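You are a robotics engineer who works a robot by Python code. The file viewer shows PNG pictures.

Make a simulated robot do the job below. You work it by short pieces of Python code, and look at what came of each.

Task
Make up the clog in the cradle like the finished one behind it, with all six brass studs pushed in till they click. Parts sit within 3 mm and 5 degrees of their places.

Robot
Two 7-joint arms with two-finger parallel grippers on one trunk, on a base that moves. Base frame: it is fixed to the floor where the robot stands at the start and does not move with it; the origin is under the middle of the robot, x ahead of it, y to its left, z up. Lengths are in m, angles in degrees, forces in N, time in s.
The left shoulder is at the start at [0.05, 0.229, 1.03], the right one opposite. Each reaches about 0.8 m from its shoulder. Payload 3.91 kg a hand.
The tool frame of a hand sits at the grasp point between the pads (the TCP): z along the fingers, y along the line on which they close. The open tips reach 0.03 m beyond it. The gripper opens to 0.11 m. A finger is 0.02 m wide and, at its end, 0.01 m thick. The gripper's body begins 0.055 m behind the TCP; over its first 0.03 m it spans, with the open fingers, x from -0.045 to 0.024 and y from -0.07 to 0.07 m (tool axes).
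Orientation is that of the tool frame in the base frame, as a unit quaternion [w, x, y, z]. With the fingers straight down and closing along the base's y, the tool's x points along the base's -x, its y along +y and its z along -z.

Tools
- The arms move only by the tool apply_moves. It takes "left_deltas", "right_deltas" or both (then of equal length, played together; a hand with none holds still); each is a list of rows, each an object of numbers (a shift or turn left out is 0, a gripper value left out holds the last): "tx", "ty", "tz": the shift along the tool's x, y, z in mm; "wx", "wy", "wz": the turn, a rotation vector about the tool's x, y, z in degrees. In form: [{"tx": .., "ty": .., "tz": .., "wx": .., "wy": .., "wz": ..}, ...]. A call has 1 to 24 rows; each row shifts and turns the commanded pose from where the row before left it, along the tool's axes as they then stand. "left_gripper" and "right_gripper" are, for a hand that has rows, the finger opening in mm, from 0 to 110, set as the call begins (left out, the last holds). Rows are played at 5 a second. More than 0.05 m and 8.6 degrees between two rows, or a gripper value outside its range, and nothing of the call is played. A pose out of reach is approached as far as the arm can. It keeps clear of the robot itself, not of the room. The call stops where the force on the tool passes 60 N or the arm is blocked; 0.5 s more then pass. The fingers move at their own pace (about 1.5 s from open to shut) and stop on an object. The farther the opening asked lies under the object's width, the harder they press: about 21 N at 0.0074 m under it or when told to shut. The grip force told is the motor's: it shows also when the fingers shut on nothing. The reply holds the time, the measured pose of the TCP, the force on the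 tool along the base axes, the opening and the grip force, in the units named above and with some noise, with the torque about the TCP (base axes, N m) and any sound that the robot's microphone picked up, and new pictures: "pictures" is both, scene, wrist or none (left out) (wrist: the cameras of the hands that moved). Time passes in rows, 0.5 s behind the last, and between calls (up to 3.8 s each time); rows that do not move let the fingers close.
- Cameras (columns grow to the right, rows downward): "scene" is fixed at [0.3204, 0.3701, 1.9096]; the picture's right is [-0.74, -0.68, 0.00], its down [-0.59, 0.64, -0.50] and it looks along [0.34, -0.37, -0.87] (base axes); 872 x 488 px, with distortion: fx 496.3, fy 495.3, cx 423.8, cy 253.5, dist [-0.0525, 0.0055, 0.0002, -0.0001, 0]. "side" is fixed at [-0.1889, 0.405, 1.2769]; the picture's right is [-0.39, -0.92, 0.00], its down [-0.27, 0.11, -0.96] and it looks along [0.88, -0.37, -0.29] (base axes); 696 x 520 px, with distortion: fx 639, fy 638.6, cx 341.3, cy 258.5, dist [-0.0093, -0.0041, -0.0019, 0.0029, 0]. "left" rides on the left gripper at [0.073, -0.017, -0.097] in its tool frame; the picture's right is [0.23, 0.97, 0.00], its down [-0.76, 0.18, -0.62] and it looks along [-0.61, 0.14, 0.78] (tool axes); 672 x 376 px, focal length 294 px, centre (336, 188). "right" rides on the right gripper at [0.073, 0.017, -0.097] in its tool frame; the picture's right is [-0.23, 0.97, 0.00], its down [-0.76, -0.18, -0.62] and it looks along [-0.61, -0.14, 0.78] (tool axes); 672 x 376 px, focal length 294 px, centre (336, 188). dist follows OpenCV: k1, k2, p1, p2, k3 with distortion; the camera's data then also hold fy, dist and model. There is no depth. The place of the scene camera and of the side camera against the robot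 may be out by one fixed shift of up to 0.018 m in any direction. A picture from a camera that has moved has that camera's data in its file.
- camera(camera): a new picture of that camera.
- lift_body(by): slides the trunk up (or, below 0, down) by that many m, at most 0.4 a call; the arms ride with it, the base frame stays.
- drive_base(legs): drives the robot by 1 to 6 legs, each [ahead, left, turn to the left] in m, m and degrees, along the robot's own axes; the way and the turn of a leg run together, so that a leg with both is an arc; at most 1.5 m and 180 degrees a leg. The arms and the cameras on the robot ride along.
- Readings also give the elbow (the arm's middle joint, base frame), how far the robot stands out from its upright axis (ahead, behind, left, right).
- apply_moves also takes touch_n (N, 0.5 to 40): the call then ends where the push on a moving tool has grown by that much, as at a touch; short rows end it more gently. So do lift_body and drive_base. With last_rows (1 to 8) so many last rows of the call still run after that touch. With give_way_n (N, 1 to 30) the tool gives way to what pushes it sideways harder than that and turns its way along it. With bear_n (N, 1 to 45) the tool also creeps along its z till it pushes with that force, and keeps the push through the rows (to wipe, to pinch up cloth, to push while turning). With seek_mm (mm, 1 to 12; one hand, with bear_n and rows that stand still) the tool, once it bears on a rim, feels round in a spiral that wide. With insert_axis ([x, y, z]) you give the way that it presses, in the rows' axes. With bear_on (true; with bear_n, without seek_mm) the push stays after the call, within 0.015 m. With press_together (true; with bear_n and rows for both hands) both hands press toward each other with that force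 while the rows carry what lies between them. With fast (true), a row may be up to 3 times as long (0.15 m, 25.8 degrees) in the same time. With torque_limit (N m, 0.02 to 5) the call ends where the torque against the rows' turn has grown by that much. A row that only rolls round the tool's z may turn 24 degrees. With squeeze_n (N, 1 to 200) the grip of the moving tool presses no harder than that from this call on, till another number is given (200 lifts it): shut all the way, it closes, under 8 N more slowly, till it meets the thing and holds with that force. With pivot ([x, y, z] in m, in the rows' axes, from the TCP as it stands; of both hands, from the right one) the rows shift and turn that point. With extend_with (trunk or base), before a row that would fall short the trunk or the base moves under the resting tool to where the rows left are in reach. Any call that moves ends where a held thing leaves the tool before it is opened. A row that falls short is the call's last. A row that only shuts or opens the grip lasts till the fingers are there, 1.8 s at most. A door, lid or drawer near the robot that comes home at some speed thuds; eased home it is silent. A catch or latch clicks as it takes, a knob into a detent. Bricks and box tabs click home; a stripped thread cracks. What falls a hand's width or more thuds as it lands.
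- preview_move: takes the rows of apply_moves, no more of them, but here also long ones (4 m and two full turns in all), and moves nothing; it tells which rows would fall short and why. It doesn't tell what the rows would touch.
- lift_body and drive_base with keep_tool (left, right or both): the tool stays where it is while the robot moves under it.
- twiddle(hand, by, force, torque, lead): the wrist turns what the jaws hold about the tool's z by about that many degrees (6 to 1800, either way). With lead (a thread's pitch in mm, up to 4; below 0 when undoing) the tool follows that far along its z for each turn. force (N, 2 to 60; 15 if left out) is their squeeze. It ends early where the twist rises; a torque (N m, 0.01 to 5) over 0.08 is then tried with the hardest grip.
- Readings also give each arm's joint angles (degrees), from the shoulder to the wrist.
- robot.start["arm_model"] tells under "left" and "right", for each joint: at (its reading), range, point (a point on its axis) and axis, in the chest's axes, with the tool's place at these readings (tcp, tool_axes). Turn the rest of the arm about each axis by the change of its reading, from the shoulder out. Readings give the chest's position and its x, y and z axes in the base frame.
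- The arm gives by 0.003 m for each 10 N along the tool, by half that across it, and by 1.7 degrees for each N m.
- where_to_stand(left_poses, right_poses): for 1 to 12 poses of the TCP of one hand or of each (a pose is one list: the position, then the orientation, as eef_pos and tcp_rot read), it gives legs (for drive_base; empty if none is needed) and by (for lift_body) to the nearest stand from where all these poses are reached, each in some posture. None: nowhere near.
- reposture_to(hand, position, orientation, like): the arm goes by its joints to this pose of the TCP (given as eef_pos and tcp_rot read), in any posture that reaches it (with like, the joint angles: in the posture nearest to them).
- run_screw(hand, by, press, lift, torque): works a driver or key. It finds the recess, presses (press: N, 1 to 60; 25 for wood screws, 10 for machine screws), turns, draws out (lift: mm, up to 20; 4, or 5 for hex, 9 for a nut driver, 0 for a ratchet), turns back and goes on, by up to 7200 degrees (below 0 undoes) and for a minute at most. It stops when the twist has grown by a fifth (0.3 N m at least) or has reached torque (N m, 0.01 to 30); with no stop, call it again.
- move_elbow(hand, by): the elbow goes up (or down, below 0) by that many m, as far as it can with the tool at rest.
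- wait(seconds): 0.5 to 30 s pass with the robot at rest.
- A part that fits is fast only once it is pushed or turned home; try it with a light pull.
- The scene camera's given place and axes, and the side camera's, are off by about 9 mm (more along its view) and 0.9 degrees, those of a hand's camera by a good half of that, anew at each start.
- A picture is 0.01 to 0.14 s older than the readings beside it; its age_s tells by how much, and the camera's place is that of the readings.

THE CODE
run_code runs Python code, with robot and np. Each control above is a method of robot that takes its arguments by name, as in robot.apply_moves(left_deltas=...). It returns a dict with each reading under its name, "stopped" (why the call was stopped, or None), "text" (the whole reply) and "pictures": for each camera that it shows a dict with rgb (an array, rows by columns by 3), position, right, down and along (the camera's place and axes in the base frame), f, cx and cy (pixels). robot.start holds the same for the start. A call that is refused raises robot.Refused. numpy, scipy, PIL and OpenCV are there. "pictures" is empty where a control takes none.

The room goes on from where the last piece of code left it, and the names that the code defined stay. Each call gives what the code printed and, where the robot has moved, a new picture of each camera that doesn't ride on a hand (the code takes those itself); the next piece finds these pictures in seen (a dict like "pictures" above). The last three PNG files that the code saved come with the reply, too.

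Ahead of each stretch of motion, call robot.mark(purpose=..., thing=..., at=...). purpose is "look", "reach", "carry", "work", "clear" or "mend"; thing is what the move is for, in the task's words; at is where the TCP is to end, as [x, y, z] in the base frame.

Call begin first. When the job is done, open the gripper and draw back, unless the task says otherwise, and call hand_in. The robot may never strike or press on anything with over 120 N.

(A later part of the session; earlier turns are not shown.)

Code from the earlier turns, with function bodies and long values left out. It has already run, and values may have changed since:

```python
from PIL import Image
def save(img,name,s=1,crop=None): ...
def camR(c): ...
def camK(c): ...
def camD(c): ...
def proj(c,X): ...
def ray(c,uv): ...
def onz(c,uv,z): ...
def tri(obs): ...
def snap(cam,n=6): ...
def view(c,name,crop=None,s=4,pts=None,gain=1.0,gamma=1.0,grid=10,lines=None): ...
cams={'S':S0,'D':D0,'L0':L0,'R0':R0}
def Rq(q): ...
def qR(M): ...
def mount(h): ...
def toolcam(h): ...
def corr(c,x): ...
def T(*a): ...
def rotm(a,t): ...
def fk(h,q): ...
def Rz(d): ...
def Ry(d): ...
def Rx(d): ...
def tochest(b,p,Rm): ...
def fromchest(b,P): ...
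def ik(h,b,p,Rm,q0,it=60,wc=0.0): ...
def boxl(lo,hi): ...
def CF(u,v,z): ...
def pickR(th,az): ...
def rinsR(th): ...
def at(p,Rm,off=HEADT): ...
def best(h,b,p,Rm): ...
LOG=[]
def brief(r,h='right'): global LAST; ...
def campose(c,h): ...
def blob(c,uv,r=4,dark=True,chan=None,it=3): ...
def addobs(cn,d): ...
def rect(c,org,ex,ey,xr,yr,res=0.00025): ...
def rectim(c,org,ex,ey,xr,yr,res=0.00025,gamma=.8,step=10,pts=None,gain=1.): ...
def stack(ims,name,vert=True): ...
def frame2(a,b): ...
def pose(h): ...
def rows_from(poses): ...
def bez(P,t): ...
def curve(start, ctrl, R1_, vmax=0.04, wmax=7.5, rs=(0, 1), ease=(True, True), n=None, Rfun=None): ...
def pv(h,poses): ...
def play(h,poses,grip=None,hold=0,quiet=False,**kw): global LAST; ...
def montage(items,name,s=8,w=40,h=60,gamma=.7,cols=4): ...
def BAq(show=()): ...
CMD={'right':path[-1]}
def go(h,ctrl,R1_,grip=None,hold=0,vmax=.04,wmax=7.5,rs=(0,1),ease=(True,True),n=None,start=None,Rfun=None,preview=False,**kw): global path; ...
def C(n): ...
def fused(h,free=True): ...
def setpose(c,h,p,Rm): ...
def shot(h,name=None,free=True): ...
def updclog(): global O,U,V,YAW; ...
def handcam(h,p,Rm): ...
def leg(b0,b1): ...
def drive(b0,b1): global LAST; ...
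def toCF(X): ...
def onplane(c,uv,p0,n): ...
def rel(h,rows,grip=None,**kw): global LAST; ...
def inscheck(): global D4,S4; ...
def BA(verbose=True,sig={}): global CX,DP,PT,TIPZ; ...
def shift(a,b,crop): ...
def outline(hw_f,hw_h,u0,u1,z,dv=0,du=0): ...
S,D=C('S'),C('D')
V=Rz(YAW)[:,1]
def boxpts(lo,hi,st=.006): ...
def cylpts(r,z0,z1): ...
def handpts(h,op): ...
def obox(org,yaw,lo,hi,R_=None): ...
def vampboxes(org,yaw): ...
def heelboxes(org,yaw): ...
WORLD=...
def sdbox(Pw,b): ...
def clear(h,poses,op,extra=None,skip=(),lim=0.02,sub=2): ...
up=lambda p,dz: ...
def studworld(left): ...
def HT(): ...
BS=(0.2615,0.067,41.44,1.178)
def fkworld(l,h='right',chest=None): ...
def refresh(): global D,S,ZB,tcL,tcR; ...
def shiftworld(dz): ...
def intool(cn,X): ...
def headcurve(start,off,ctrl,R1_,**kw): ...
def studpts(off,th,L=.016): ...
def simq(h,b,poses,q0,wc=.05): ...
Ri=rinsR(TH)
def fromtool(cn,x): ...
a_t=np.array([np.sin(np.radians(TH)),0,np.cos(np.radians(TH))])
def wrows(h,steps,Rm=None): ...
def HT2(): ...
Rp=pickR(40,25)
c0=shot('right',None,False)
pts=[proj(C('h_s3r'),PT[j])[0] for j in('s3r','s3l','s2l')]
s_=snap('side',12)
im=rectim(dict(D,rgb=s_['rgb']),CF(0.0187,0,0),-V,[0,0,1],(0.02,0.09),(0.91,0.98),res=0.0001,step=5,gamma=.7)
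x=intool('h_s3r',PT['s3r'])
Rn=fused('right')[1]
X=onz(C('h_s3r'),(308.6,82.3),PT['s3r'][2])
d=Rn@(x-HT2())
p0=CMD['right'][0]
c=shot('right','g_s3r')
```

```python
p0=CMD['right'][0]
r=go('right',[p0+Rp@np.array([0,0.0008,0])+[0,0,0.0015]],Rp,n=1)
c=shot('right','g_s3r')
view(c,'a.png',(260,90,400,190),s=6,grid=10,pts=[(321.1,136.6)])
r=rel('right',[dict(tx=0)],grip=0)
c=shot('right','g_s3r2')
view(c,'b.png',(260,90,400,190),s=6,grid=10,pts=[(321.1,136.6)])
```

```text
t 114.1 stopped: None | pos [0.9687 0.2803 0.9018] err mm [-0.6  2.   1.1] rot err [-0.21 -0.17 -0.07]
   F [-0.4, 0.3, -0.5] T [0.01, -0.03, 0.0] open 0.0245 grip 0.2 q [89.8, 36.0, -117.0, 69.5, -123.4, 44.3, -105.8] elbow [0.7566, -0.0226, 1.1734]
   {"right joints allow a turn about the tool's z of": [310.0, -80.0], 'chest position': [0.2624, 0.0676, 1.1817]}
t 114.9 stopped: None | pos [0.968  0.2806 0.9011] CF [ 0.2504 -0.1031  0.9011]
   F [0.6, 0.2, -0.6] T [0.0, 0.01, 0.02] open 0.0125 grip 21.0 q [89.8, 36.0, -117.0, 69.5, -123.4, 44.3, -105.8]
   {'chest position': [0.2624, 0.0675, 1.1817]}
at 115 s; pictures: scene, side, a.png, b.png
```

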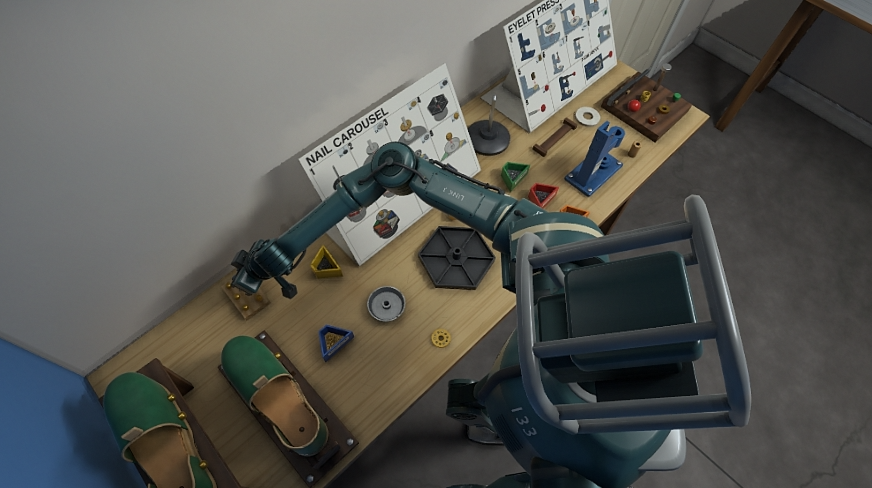

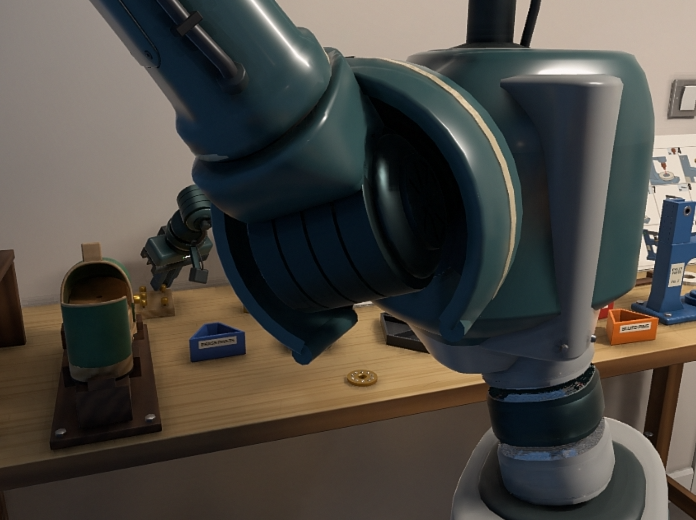

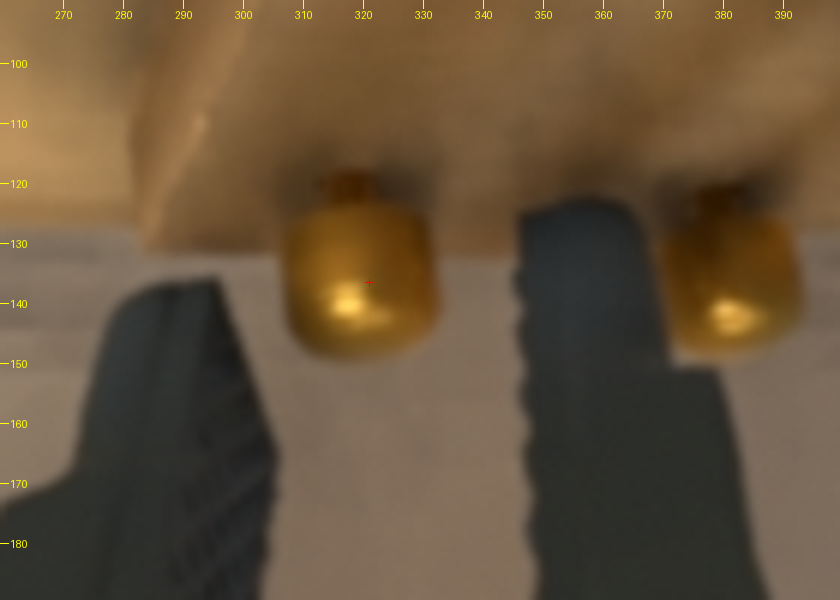

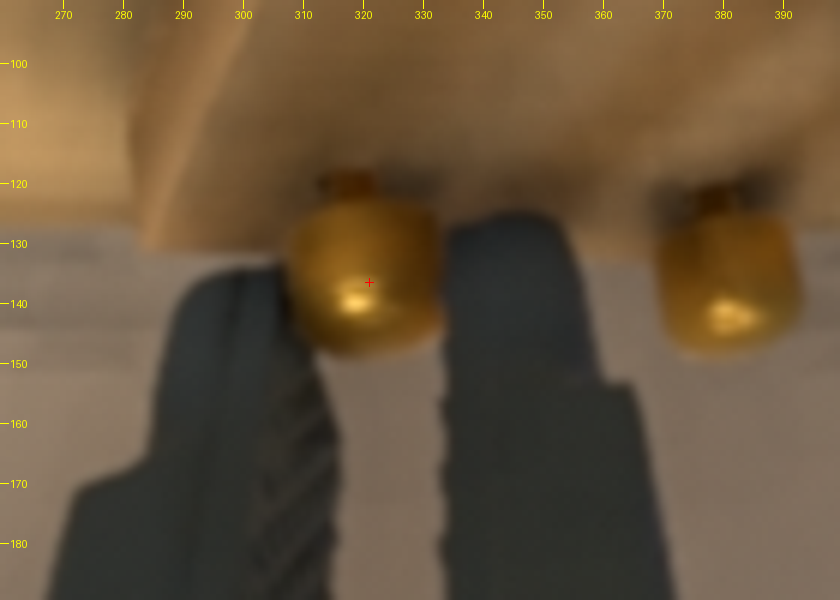

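```python
Xh=onz(C('g_s3r2'),(320.2,135.6),0.875);print(Xh,PT['s3r'],intool('g_s3r2',Xh),intool('g_s3r2',PT['s3r']))
off=np.array([0.0074,-0.0007,0.0262]);print(proj(C('g_s3r2'),fromtool('g_s3r2',off)))
CMD['right']=(fused('right',False)[0],Rp)
h0=CMD['right'][0]+Rp@off;print(h0)
u=-0.0212;ZH=0.943
studworld(['s1r','s1l','s2l','s3l'])
lift=headcurve(CMD['right'],off,[up(h0,.026)],Rp,n=4,ease=(True,False))
tr=headcurve(lift[-1],off,[up(h0,.075),CF(.07,-.13,.965),CF(u,-.12,ZH+.003),CF(u,-.076,ZH)],Ri,vmax=.04,wmax=8.3,rs=(0.05,.93),ease=(False,True))
path=lift+tr[1:];print(len(path)-1)
clear('right',path,12.6,extra=studpts(off,40));pv('right',path)
```

```text
[0.9811 0.2848 0.875 ] [0.9798 0.285  0.875 ] [ 0.0063 -0.0008  0.0286] [ 0.0072 -0.      0.0278]
[[319.6266 136.0169]]
[0.9785 0.2847 0.8762]
23
clearance mm (row): {'fing-block': (np.float64(10.9), 0.0), 'fing-studs': (np.float64(8.0), 0.0), 'load-bench': (np.float64(4.5), 0.0), 'load-block': (np.float64(-5.9), 0.5), 'load-sole': (np.float64(9.5), 23.0), 'load-vamp': (np.float64(6.9), 23.0)}
23 rows; every row is in reach
at 115 s; pictures: scene, side
```

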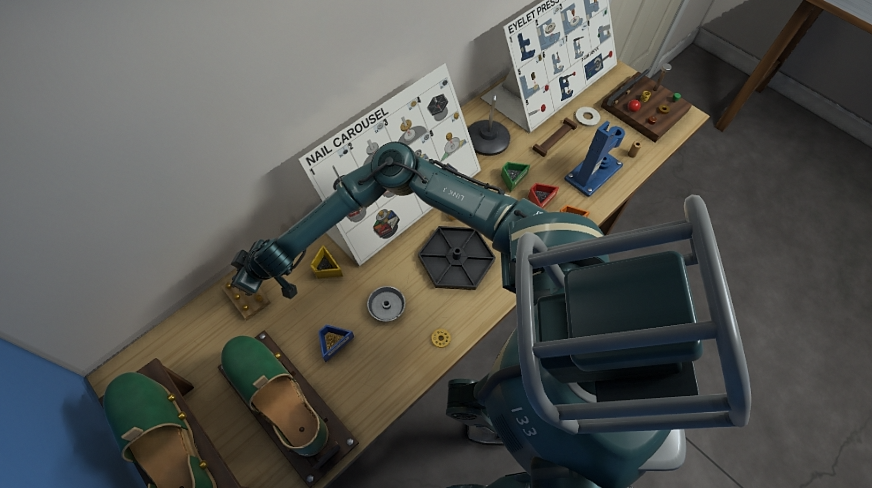

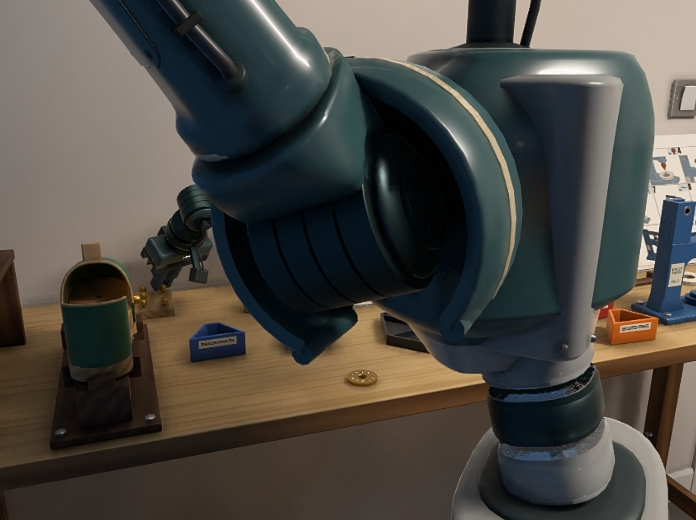

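```python
off=np.array([0.0072,-0.0005,0.027]);h0=CMD['right'][0]+Rp@off
lift=headcurve(CMD['right'],off,[up(h0,.026)],Rp,n=4,ease=(True,False))
tr=headcurve(lift[-1],off,[up(h0,.075),CF(.07,-.13,.965),CF(u,-.12,ZH+.003),CF(u,-.076,ZH)],Ri,vmax=.04,wmax=8.3,rs=(0.05,.93),ease=(False,True))
path=lift+tr[1:]
robot.mark(purpose='carry',thing='second brass stud, to the rear right hole of the vamp',at=[round(float(x),4) for x in at(CF(u,-.051,ZH),Ri,off)])
r=play('right',path);CMD['right']=path[-1]
c=shot('right','i2')
view(c,'a.png',(260,60,400,170),s=7,grid=10,gamma=.8)
s_=snap('side',12)
im=rectim(dict(D,rgb=s_['rgb']),CF(u,0,0),-V,[0,0,1],(0.03,0.10),(0.91,0.98),res=0.0001,step=5,gamma=.7);im.save('b.png')
```

```text
t 120.0 stopped: None | pos [0.6975 0.3022 0.9541] err mm [-0.2  1.4 -0.7] rot err [ 0.26 -0.21  0.33]
   F [-0.4, 0.0, 0.0] T [-0.04, 0.03, 0.0] open 0.0125 grip 20.6 q [73.4, 55.6, -91.6, 118.7, -132.2, 35.5, 34.6] elbow [0.7528, -0.1326, 1.1268]
   {"right joints allow a turn about the tool's z of": [200.0, -260.0], 'chest position': [0.2624, 0.0675, 1.1815]}
at 120 s; pictures: scene, side, a.png, b.png
```

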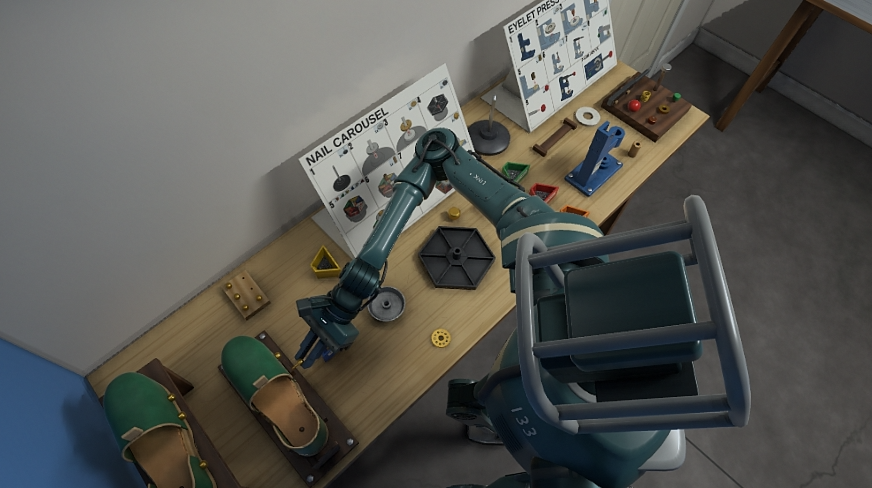

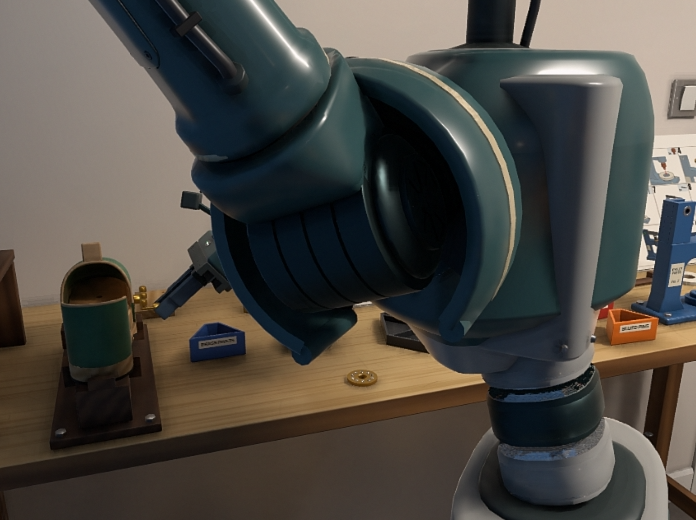

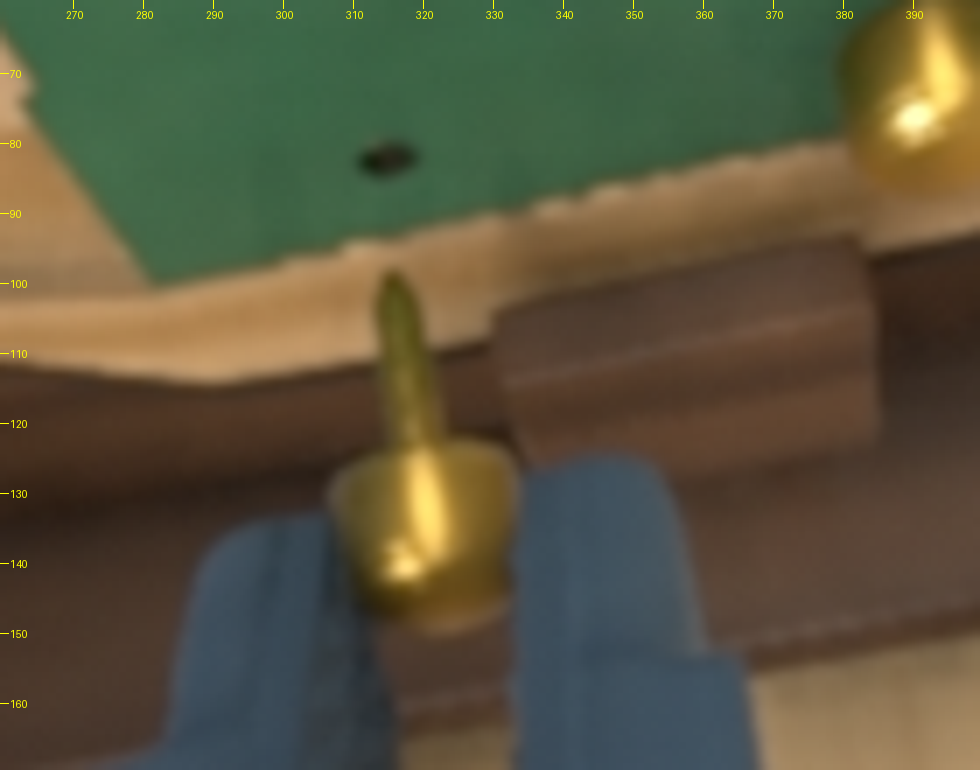

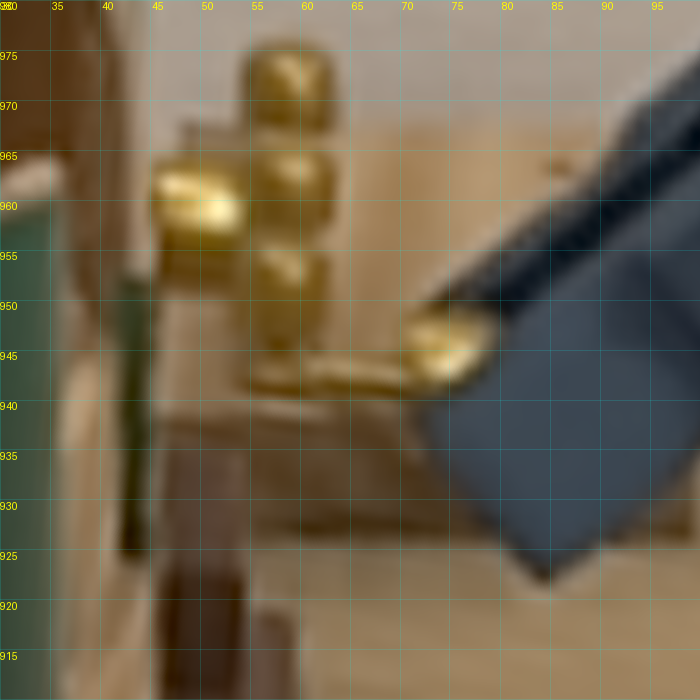

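```python
cn='i2';hb=blob(cams[cn],(314.8,82.3),r=6);print(hb)
Hh=toCF(onz(C(cn),hb,0.9435));Tp=toCF(onz(C(cn),(315.6,98.3),0.9425));Hd=toCF(onz(C(cn),(320.2,135.8),0.9425));print('hole',Hh,'tip',Tp,'head',Hd)
print(toCF(fromtool(cn,off)),toCF(fromtool(cn,off+a_t*0.021)))
print('stud1 head',toCF(onz(C(cn),(393,72),0.9435)))
```

```text
(314.69, 82.46)
hole [-0.0204 -0.0457  0.9435] tip [-0.0212 -0.0541  0.9425] head [-0.0215 -0.0751  0.9425]
[-0.0214 -0.075   0.9426] [-0.0216 -0.054   0.9427]
stud1 head [ 0.02   -0.0494  0.9435]
at 120 s; pictures: none, as the robot has not moved
```

```python
robot.mark(purpose='work',thing='second brass stud, push in till it clicks',at=[round(float(x),4) for x in at(CF(u,-.051,ZH),Ri,off)])
r=rel('right',wrows('right',[(0.4,3,0.4),(0.2,3,0.2),(0,2,0)]+[(0,2.5,0)]*5+[(0,1.5,0)]*2+[(0,1,0)]*9),touch_n=11)
c=shot('right',None,False)
view(c,'a.png',(260,80,400,190),s=6,grid=10,gamma=.8)
s_=snap('side',12)
im=rectim(dict(D,rgb=s_['rgb']),CF(u,0,0),-V,[0,0,1],(0.03,0.10),(0.91,0.98),res=0.0001,step=5,gamma=.7);im.save('b.png')
```

```text
t 124.5 stopped: stopped in row 19 (right hand): the force on the tool changed by as much as was asked; the commanded pose now lies on the row's line, as far along as the tool got | pos [0.7002 0.3285 0.9545] CF [-0.02   -0.0735  0.9545]
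   F [-1.6, -3.1, -0.2] T [-0.05, 0.0, 0.04] open 0.0125 grip 21.1 q [75.5, 50.8, -92.6, 114.6, -131.2, 36.2, 35.6]
   {'chest position': [0.2618, 0.0668, 1.1787], 'heard': 'snap'}
at 124 s; pictures: scene, side, a.png, b.png
```

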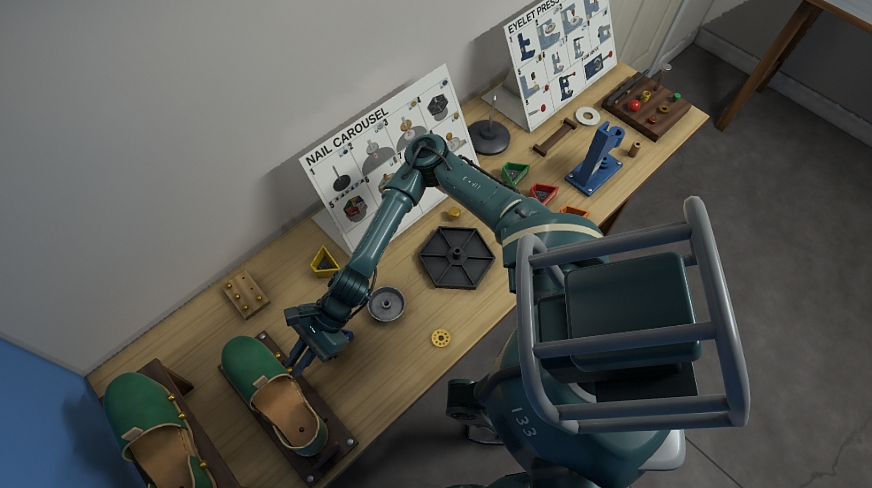

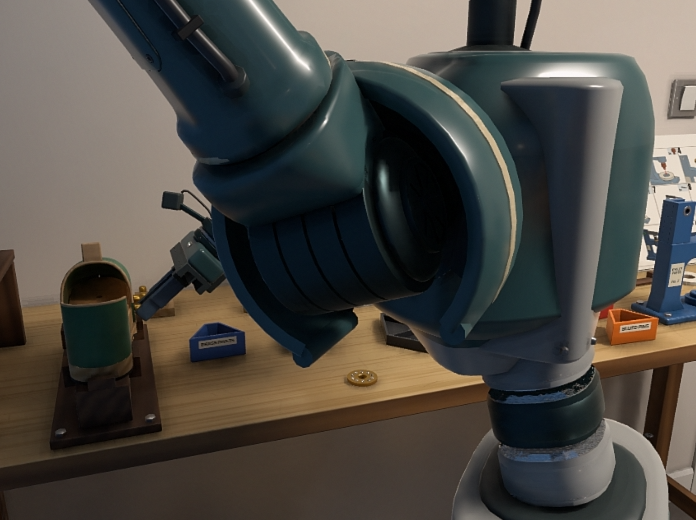

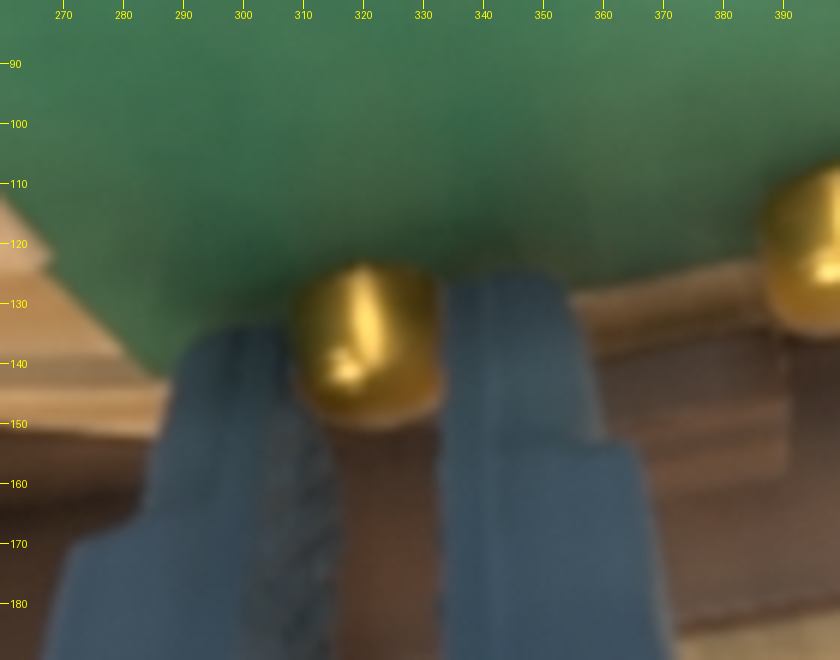

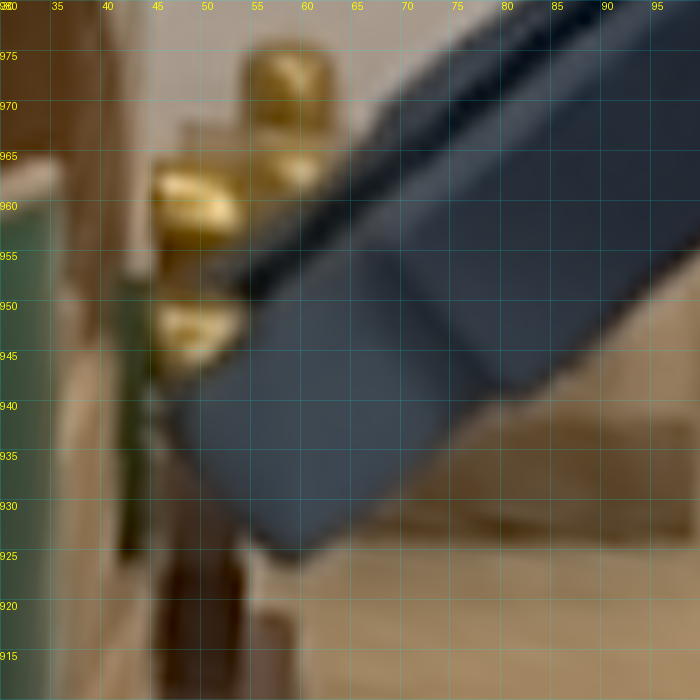

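```python
sc=snap('scene',6)
a=np.asarray(S['rgb'],float)[40:300,270:560];b=sc['rgb'][40:300,270:560]
Image.fromarray(np.hstack([a,b]).clip(0,255).astype(np.uint8)).resize((1160+290,520+130),Image.BICUBIC).save('a.png')
print([ (l['clock'],l['right_elbow']) for l in LOG[-14:]])
uh=-0.1155
pa=curve((fused('right',False)[0],Ri),[at(CF(u,-.08,ZH),Ri,off),at(CF(uh,-.09,ZH),Ri,off),at(CF(uh,-.042,ZH),Ri,off)],Ri)
pv('right',pa)
o=simq('right',BS,pa,LAST['right_joint angles']);print([(np.round(x[0]),np.round(x[3],3)) for x in o[::2]])
c=shot('right','i2b',False);view(c,'b.png',s=1.8,grid=50)
```

```text
[(96.7, [0.7555, -0.117, 1.14]), (97.6, [0.7584, -0.1161, 1.1386]), (98.8, [0.7538, -0.1179, 1.137]), (99.8, [0.7538, -0.1179, 1.137]), (102.8, [0.7555, -0.1078, 1.1364]), (104.5, [0.7538, -0.117, 1.138]), (106.8, [0.7557, -0.1118, 1.136]), (107.8, [0.7555, -0.1121, 1.1365]), (112.3, [0.7579, -0.0263, 1.1856]), (113.5, [0.7587, -0.0218, 1.1695]), (114.1, [0.7566, -0.0226, 1.1734]), (114.9, [0.7566, -0.0226, 1.1734]), (120.0, [0.7528, -0.1326, 1.1268]), (124.5, [0.7552, -0.1084, 1.1264])]
6 rows; every row is in reach
[(array([  75.,   51.,  -92.,  114., -130.,   37.,   35.]), array([ 0.754, -0.107,  1.123])), (array([  71.,   54.,  -89.,  121., -135.,   40.,   38.]), array([ 0.75 , -0.124,  1.114])), (array([  66.,   47.,  -85.,  128., -146.,   51.,   48.]), array([ 0.746, -0.097,  1.087])), (array([  65.,   41.,  -83.,  124., -146.,   54.,   48.]), array([ 0.743, -0.066,  1.074]))]
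at 124 s; pictures: scene, side, a.png, b.png
```

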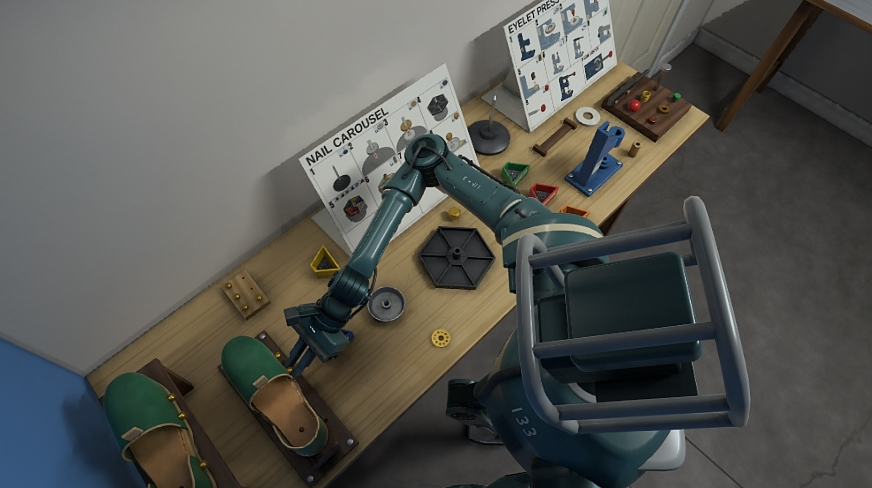

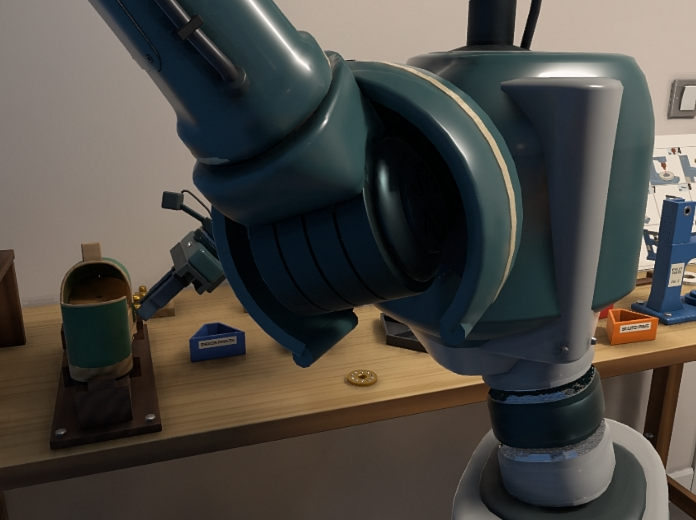

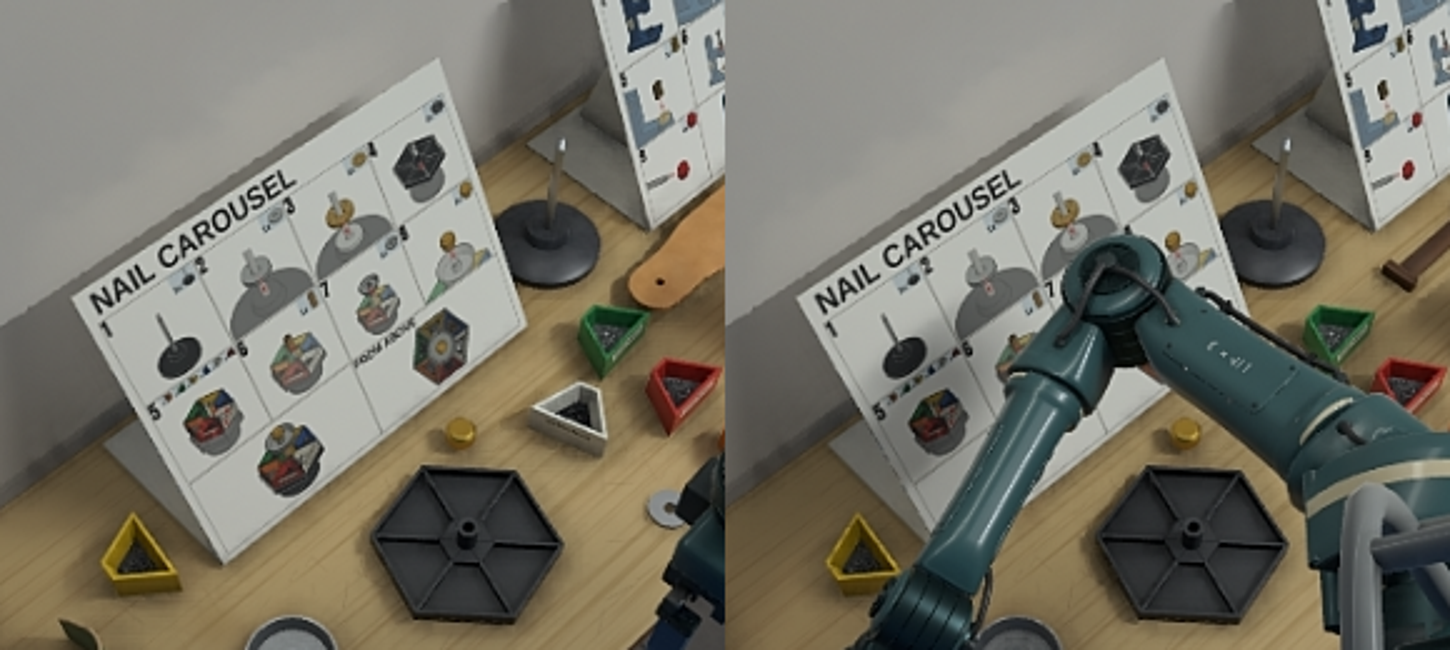

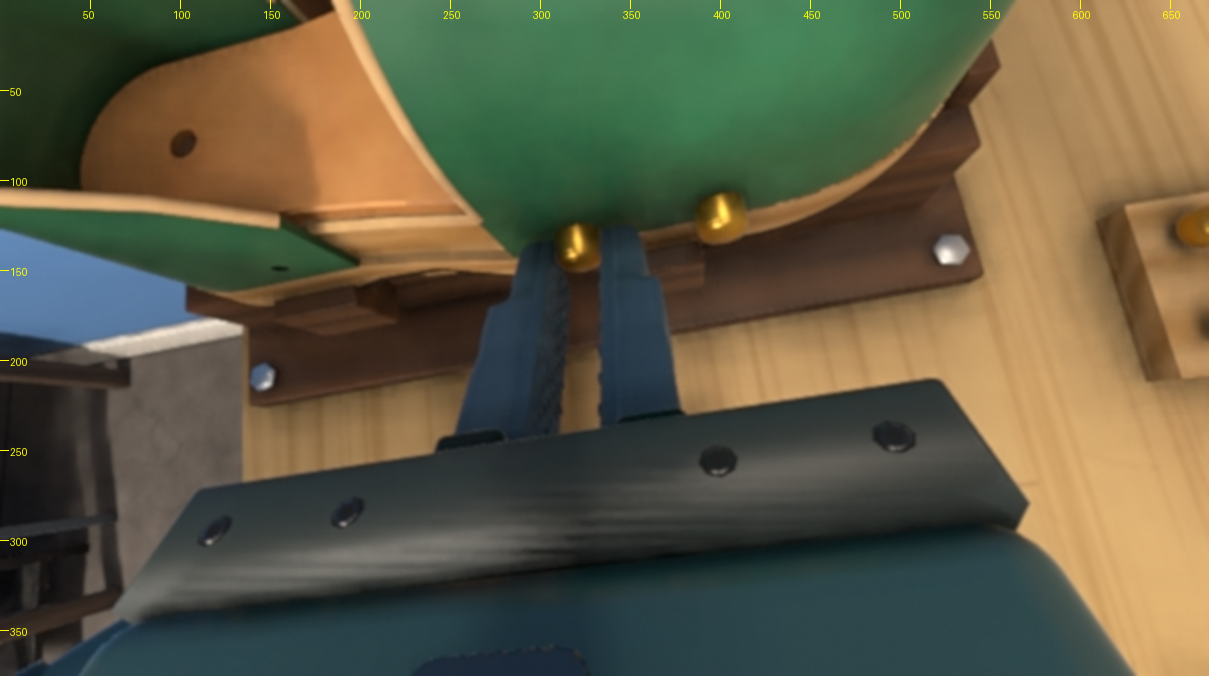

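```python
view(D,'a.png',(150,100,696,400),s=2.4,grid=20)
view(S,'b.png',(280,50,500,290),s=4,grid=20)
```

```text
at 124 s; pictures: a.png, b.png
```

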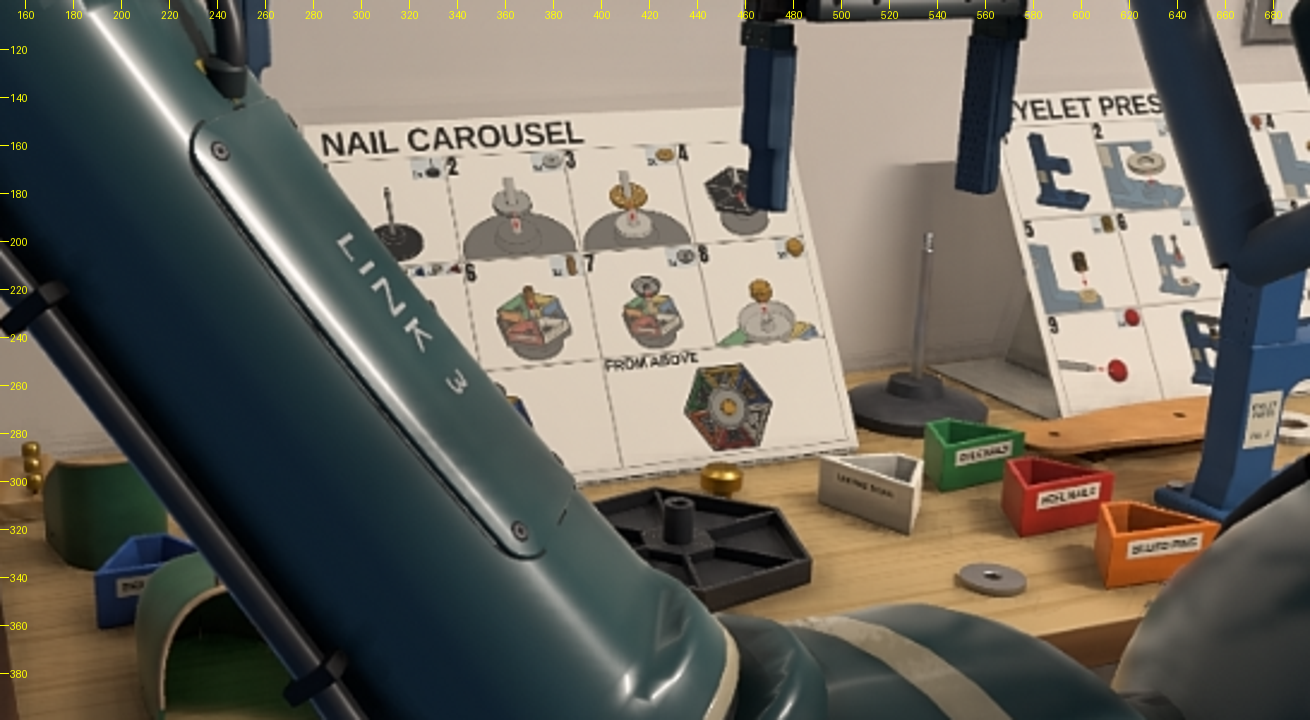

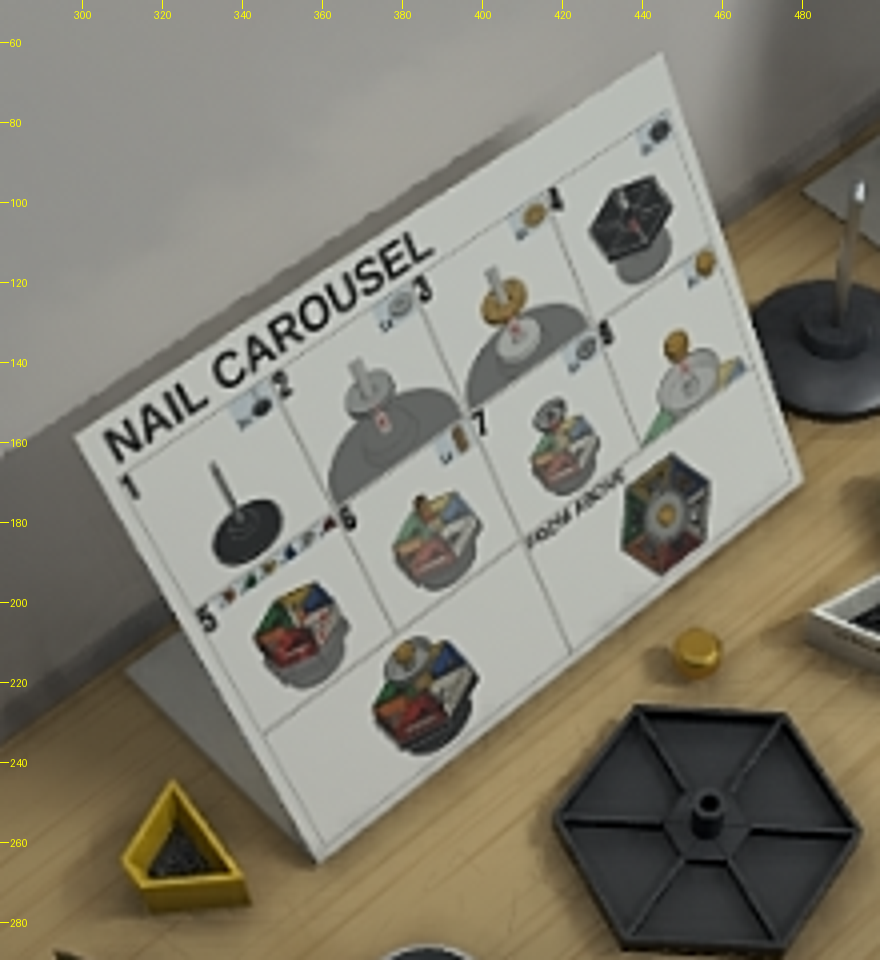

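```python
print(tri([(S,(298,158.5)),(D,(276,152))]),tri([(S,(480,170)),(D,(507,286))]))
view(cams['i2b'],'a.png',(90,100,230,190),s=7,grid=10,gamma=.7)
hb=blob(cams['i2b'],(155.5,148.5),r=6);print(hb)
# use stud 2's head as the local reference
print('heel hole',toCF(onz(C('i2b'),hb,0.9435)),'stud2',toCF(onz(C('i2b'),(320.3,137),0.9435)),'stud1',toCF(onz(C('i2b'),(400,120.5),0.9435)))
```

```text
(array([0.9601, 0.0635, 1.1142]), [array([ 0.2, -0.1]), array([-0.2,  0. ])]) (array([ 0.7836, -0.3444,  0.8531]), [array([ 0.1, -0. ]), array([-0.1,  0. ])])
(155.01, 149.04)
heel hole [-0.1135 -0.0372  0.9435] stud2 [-0.0204 -0.0493  0.9435] stud1 [ 0.0197 -0.0491  0.9435]
at 124 s; pictures: a.png
```

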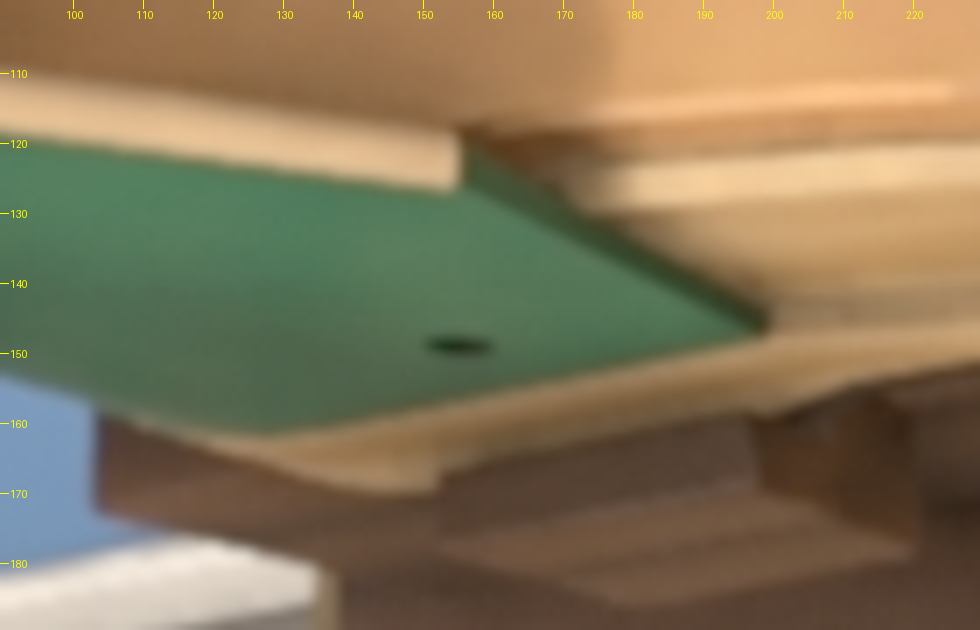

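```python
WORLD['card']=[obox((0.812+0.037*i,0.072,0.85+0.066*i),-3.9,(-.002,-.42,0),(.04,.003,.07)) for i in range(4)]
robot.mark(purpose='clear',thing='second brass stud',at=[round(float(x),4) for x in fused('right',False)[0]])
r=rel('right',[dict(tx=0)],grip=24)
if 'heard' not in r:
    CMD['right']=(fused('right',False)[0]+V*0.002,Ri)
    k='s3l';tgt=at(up(PT[k],.03),Rp,HT2());p0=CMD['right'][0]
    path=curve(CMD['right'],[p0-V*0.06+[0,0,.02],tgt+np.array([-.07,-.04,.06]),tgt],Rp,vmax=.04,wmax=8.2,rs=(0.08,1))
    clear('right',path[2:],24)
    robot.mark(purpose='reach',thing='third brass stud',at=[round(float(x),4) for x in at(PT[k],Rp,HT2())])
    r=play('right',path);CMD['right']=path[-1]
    c=shot('right','h_s3l')
    pts=[proj(C('h_s3l'),PT[j])[0] for j in('s3l','s2l')];print(np.round(pts,1))
    view(c,'a.png',(240,10,420,150),s=6,grid=10,pts=pts)
```

```text
t 125.0 stopped: None | pos [0.7014 0.3278 0.9539] CF [-0.0188 -0.0742  0.9539]
   F [-0.3, -0.1, 0.3] T [-0.01, -0.02, -0.03] open 0.0244 grip 0.0 q [75.5, 50.8, -92.7, 114.3, -131.0, 36.0, 35.3]
   {'chest position': [0.262, 0.0669, 1.1787]}
clearance mm (row): {'fing-sole': (np.float64(19.3), 0.0), 'fing-vamp': (np.float64(15.3), 0.0), 'fing-wall': (np.float64(18.7), 18.0), 'fing-studs': (np.float64(19.6), 18.0)}
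t 129.4 stopped: None | pos [0.9706 0.3152 0.9286] err mm [-2.5 -0.8 -0.9] rot err [-0.16 -0.07  0.02]
   F [0.0, 0.3, 0.7] T [-0.01, 0.01, 0.0] open 0.0244 grip 0.1 q [93.2, 30.5, -117.9, 64.0, -116.0, 45.7, -110.3] elbow [0.7545, 0.005, 1.1827]
   {"right joints allow a turn about the tool's z of": [310.0, -70.0], 'chest position': [0.2618, 0.0677, 1.1773]}
[[314.   86.2]
 [338.7  38.5]]
at 129 s; pictures: scene, side, a.png
```

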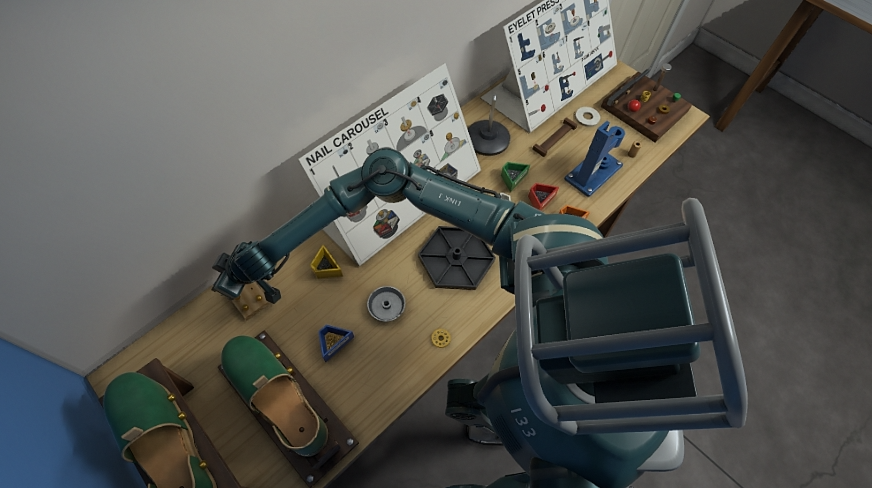

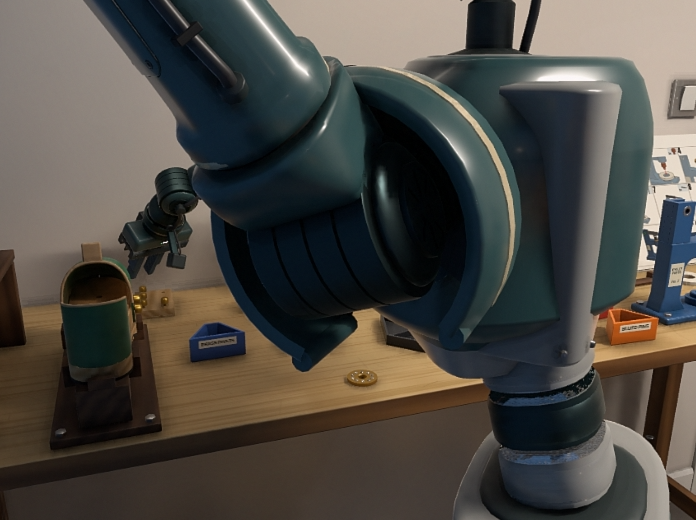

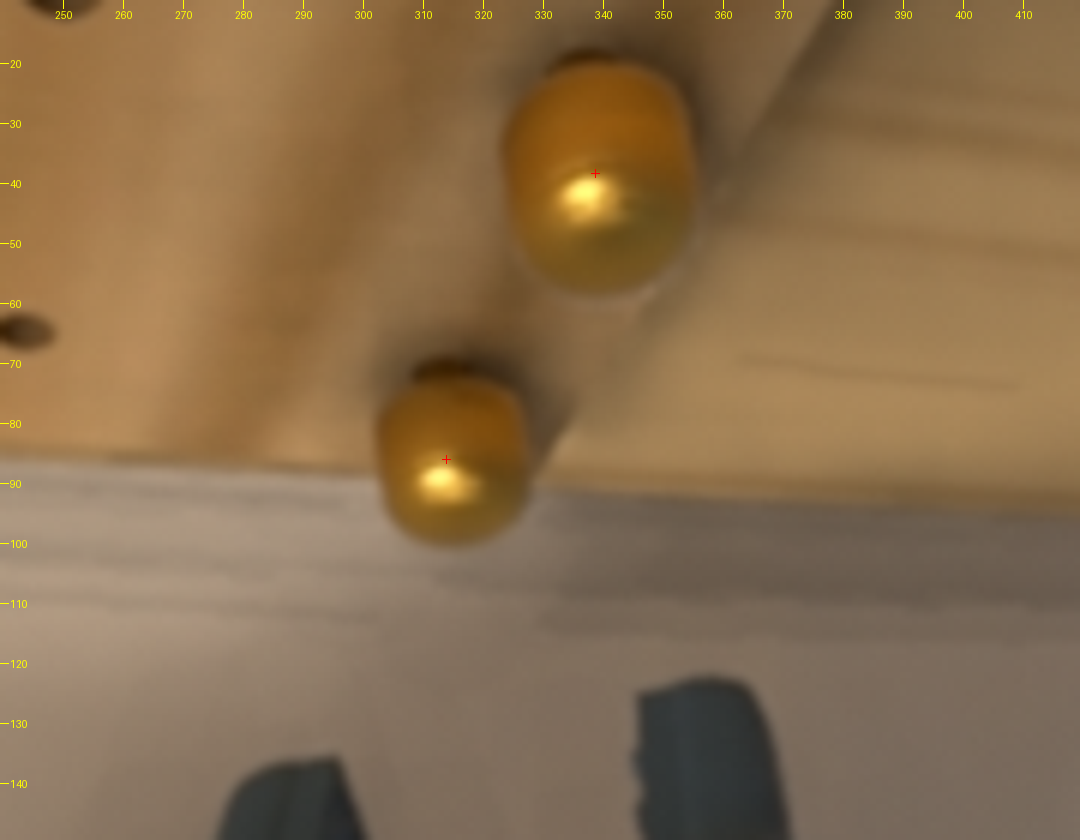

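```python
addobs('h_s3l',{'s3l':(315.0,86.2),'s2l':(339.3,39.2)})
BAq(('s3l','s2l'));refresh()
x=intool('h_s3l',PT['s3l']);G=np.array([0.0074,-0.0007,0.0262])
Rn=fused('right')[1];d=Rn@(x-G);print(x,d)
d=d+np.array([0,0.0005,0.0008])
p0=CMD['right'][0]
r=go('right',[p0+np.array([d[0],d[1],-0.008]),p0+d],Rp,n=5,ease=(True,True))
c=shot('right','g_s3l')
view(c,'a.png',(260,90,400,190),s=7,grid=10,pts=[(320,135.8)])
```

```text
scene [-8.13  0.27  9.7 ] [ 0.93 -0.03  0.48] sd [2.69 3.87 1.2 ] [0.18 0.12 0.07]
side [-11.6    4.77   8.8 ] [ 0.21  0.07 -0.03] sd [1.46 2.15 0.96] [0.1  0.07 0.08]
left [-0.73  3.57  5.55] [0.36 0.48 0.29] sd [0.33 0.64 0.74] [0.09 0.09 0.09]
right [  4.96   1.57 -10.7 ] [ 0.42 -0.43  0.3 ] sd [0.22 0.63 0.61] [0.08 0.06 0.05]
tipz 0.02785 0.00083 cost 52.8 [[0.0, -0.0], [0.5, 0.0], [-0.3, 0.0], [-0.2, -0.3]] [[-0.1, 0.1], [0.1, -0.4], [-0.1, 1.3], [0.1, -1.1], [0.0, 0.1], [0.3, 0.3], [-1.1, 0.0], [-0.2, 0.2], [0.3, -0.3], [0.5, 0.0], [-0.7, 0.1]] [[1.1, -0.1], [0.4, -0.3], [-0.0, -0.8], [-0.5, -0.9]]
s3l [0.9832 0.321  0.8751] [0.9 0.4 0.8] {'S': [-0.1, 0.1], 'D': [-0.1, 0.3], 'R1': [-0.1, -0.1], 'L1': [-0.1, -0.0], 'h_s3r': [0.2, -0.0], 'h_s3l': [-0.2, 0.2]}
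s2l [0.9473 0.3244 0.875 ] [0.7 0.4 0.8] {'S': [-0.3, -0.1], 'D': [-0.1, 0.1], 'R1': [0.0, -0.1], 'L1': [0.1, -0.0], 'R13': [0.0, -0.3], 'R20': [0.0, 0.1], 'R21': [-0.5, 0.4], 'R23': [-1.0, 0.2], 'h_s3r': [-0.0, 0.0], 'h_s3l': [0.1, -0.1]}
[0.0243 0.0001 0.0498] [ 0.0017  0.0015 -0.029 ]
t 130.6 stopped: None | pos [0.9731 0.319  0.9028] err mm [-1.7  0.9  1.5] rot err [-0.01 -0.08  0.05]
   F [0.2, 0.1, -0.2] T [0.01, -0.01, 0.02] open 0.0244 grip 0.1 q [89.8, 28.8, -118.1, 60.4, -117.2, 43.1, -109.4] elbow [0.7479, 0.0134, 1.1655]
   {"right joints allow a turn about the tool's z of": [310.0, -70.0], 'chest position': [0.2618, 0.0676, 1.1773]}
at 131 s; pictures: scene, side, a.png
```

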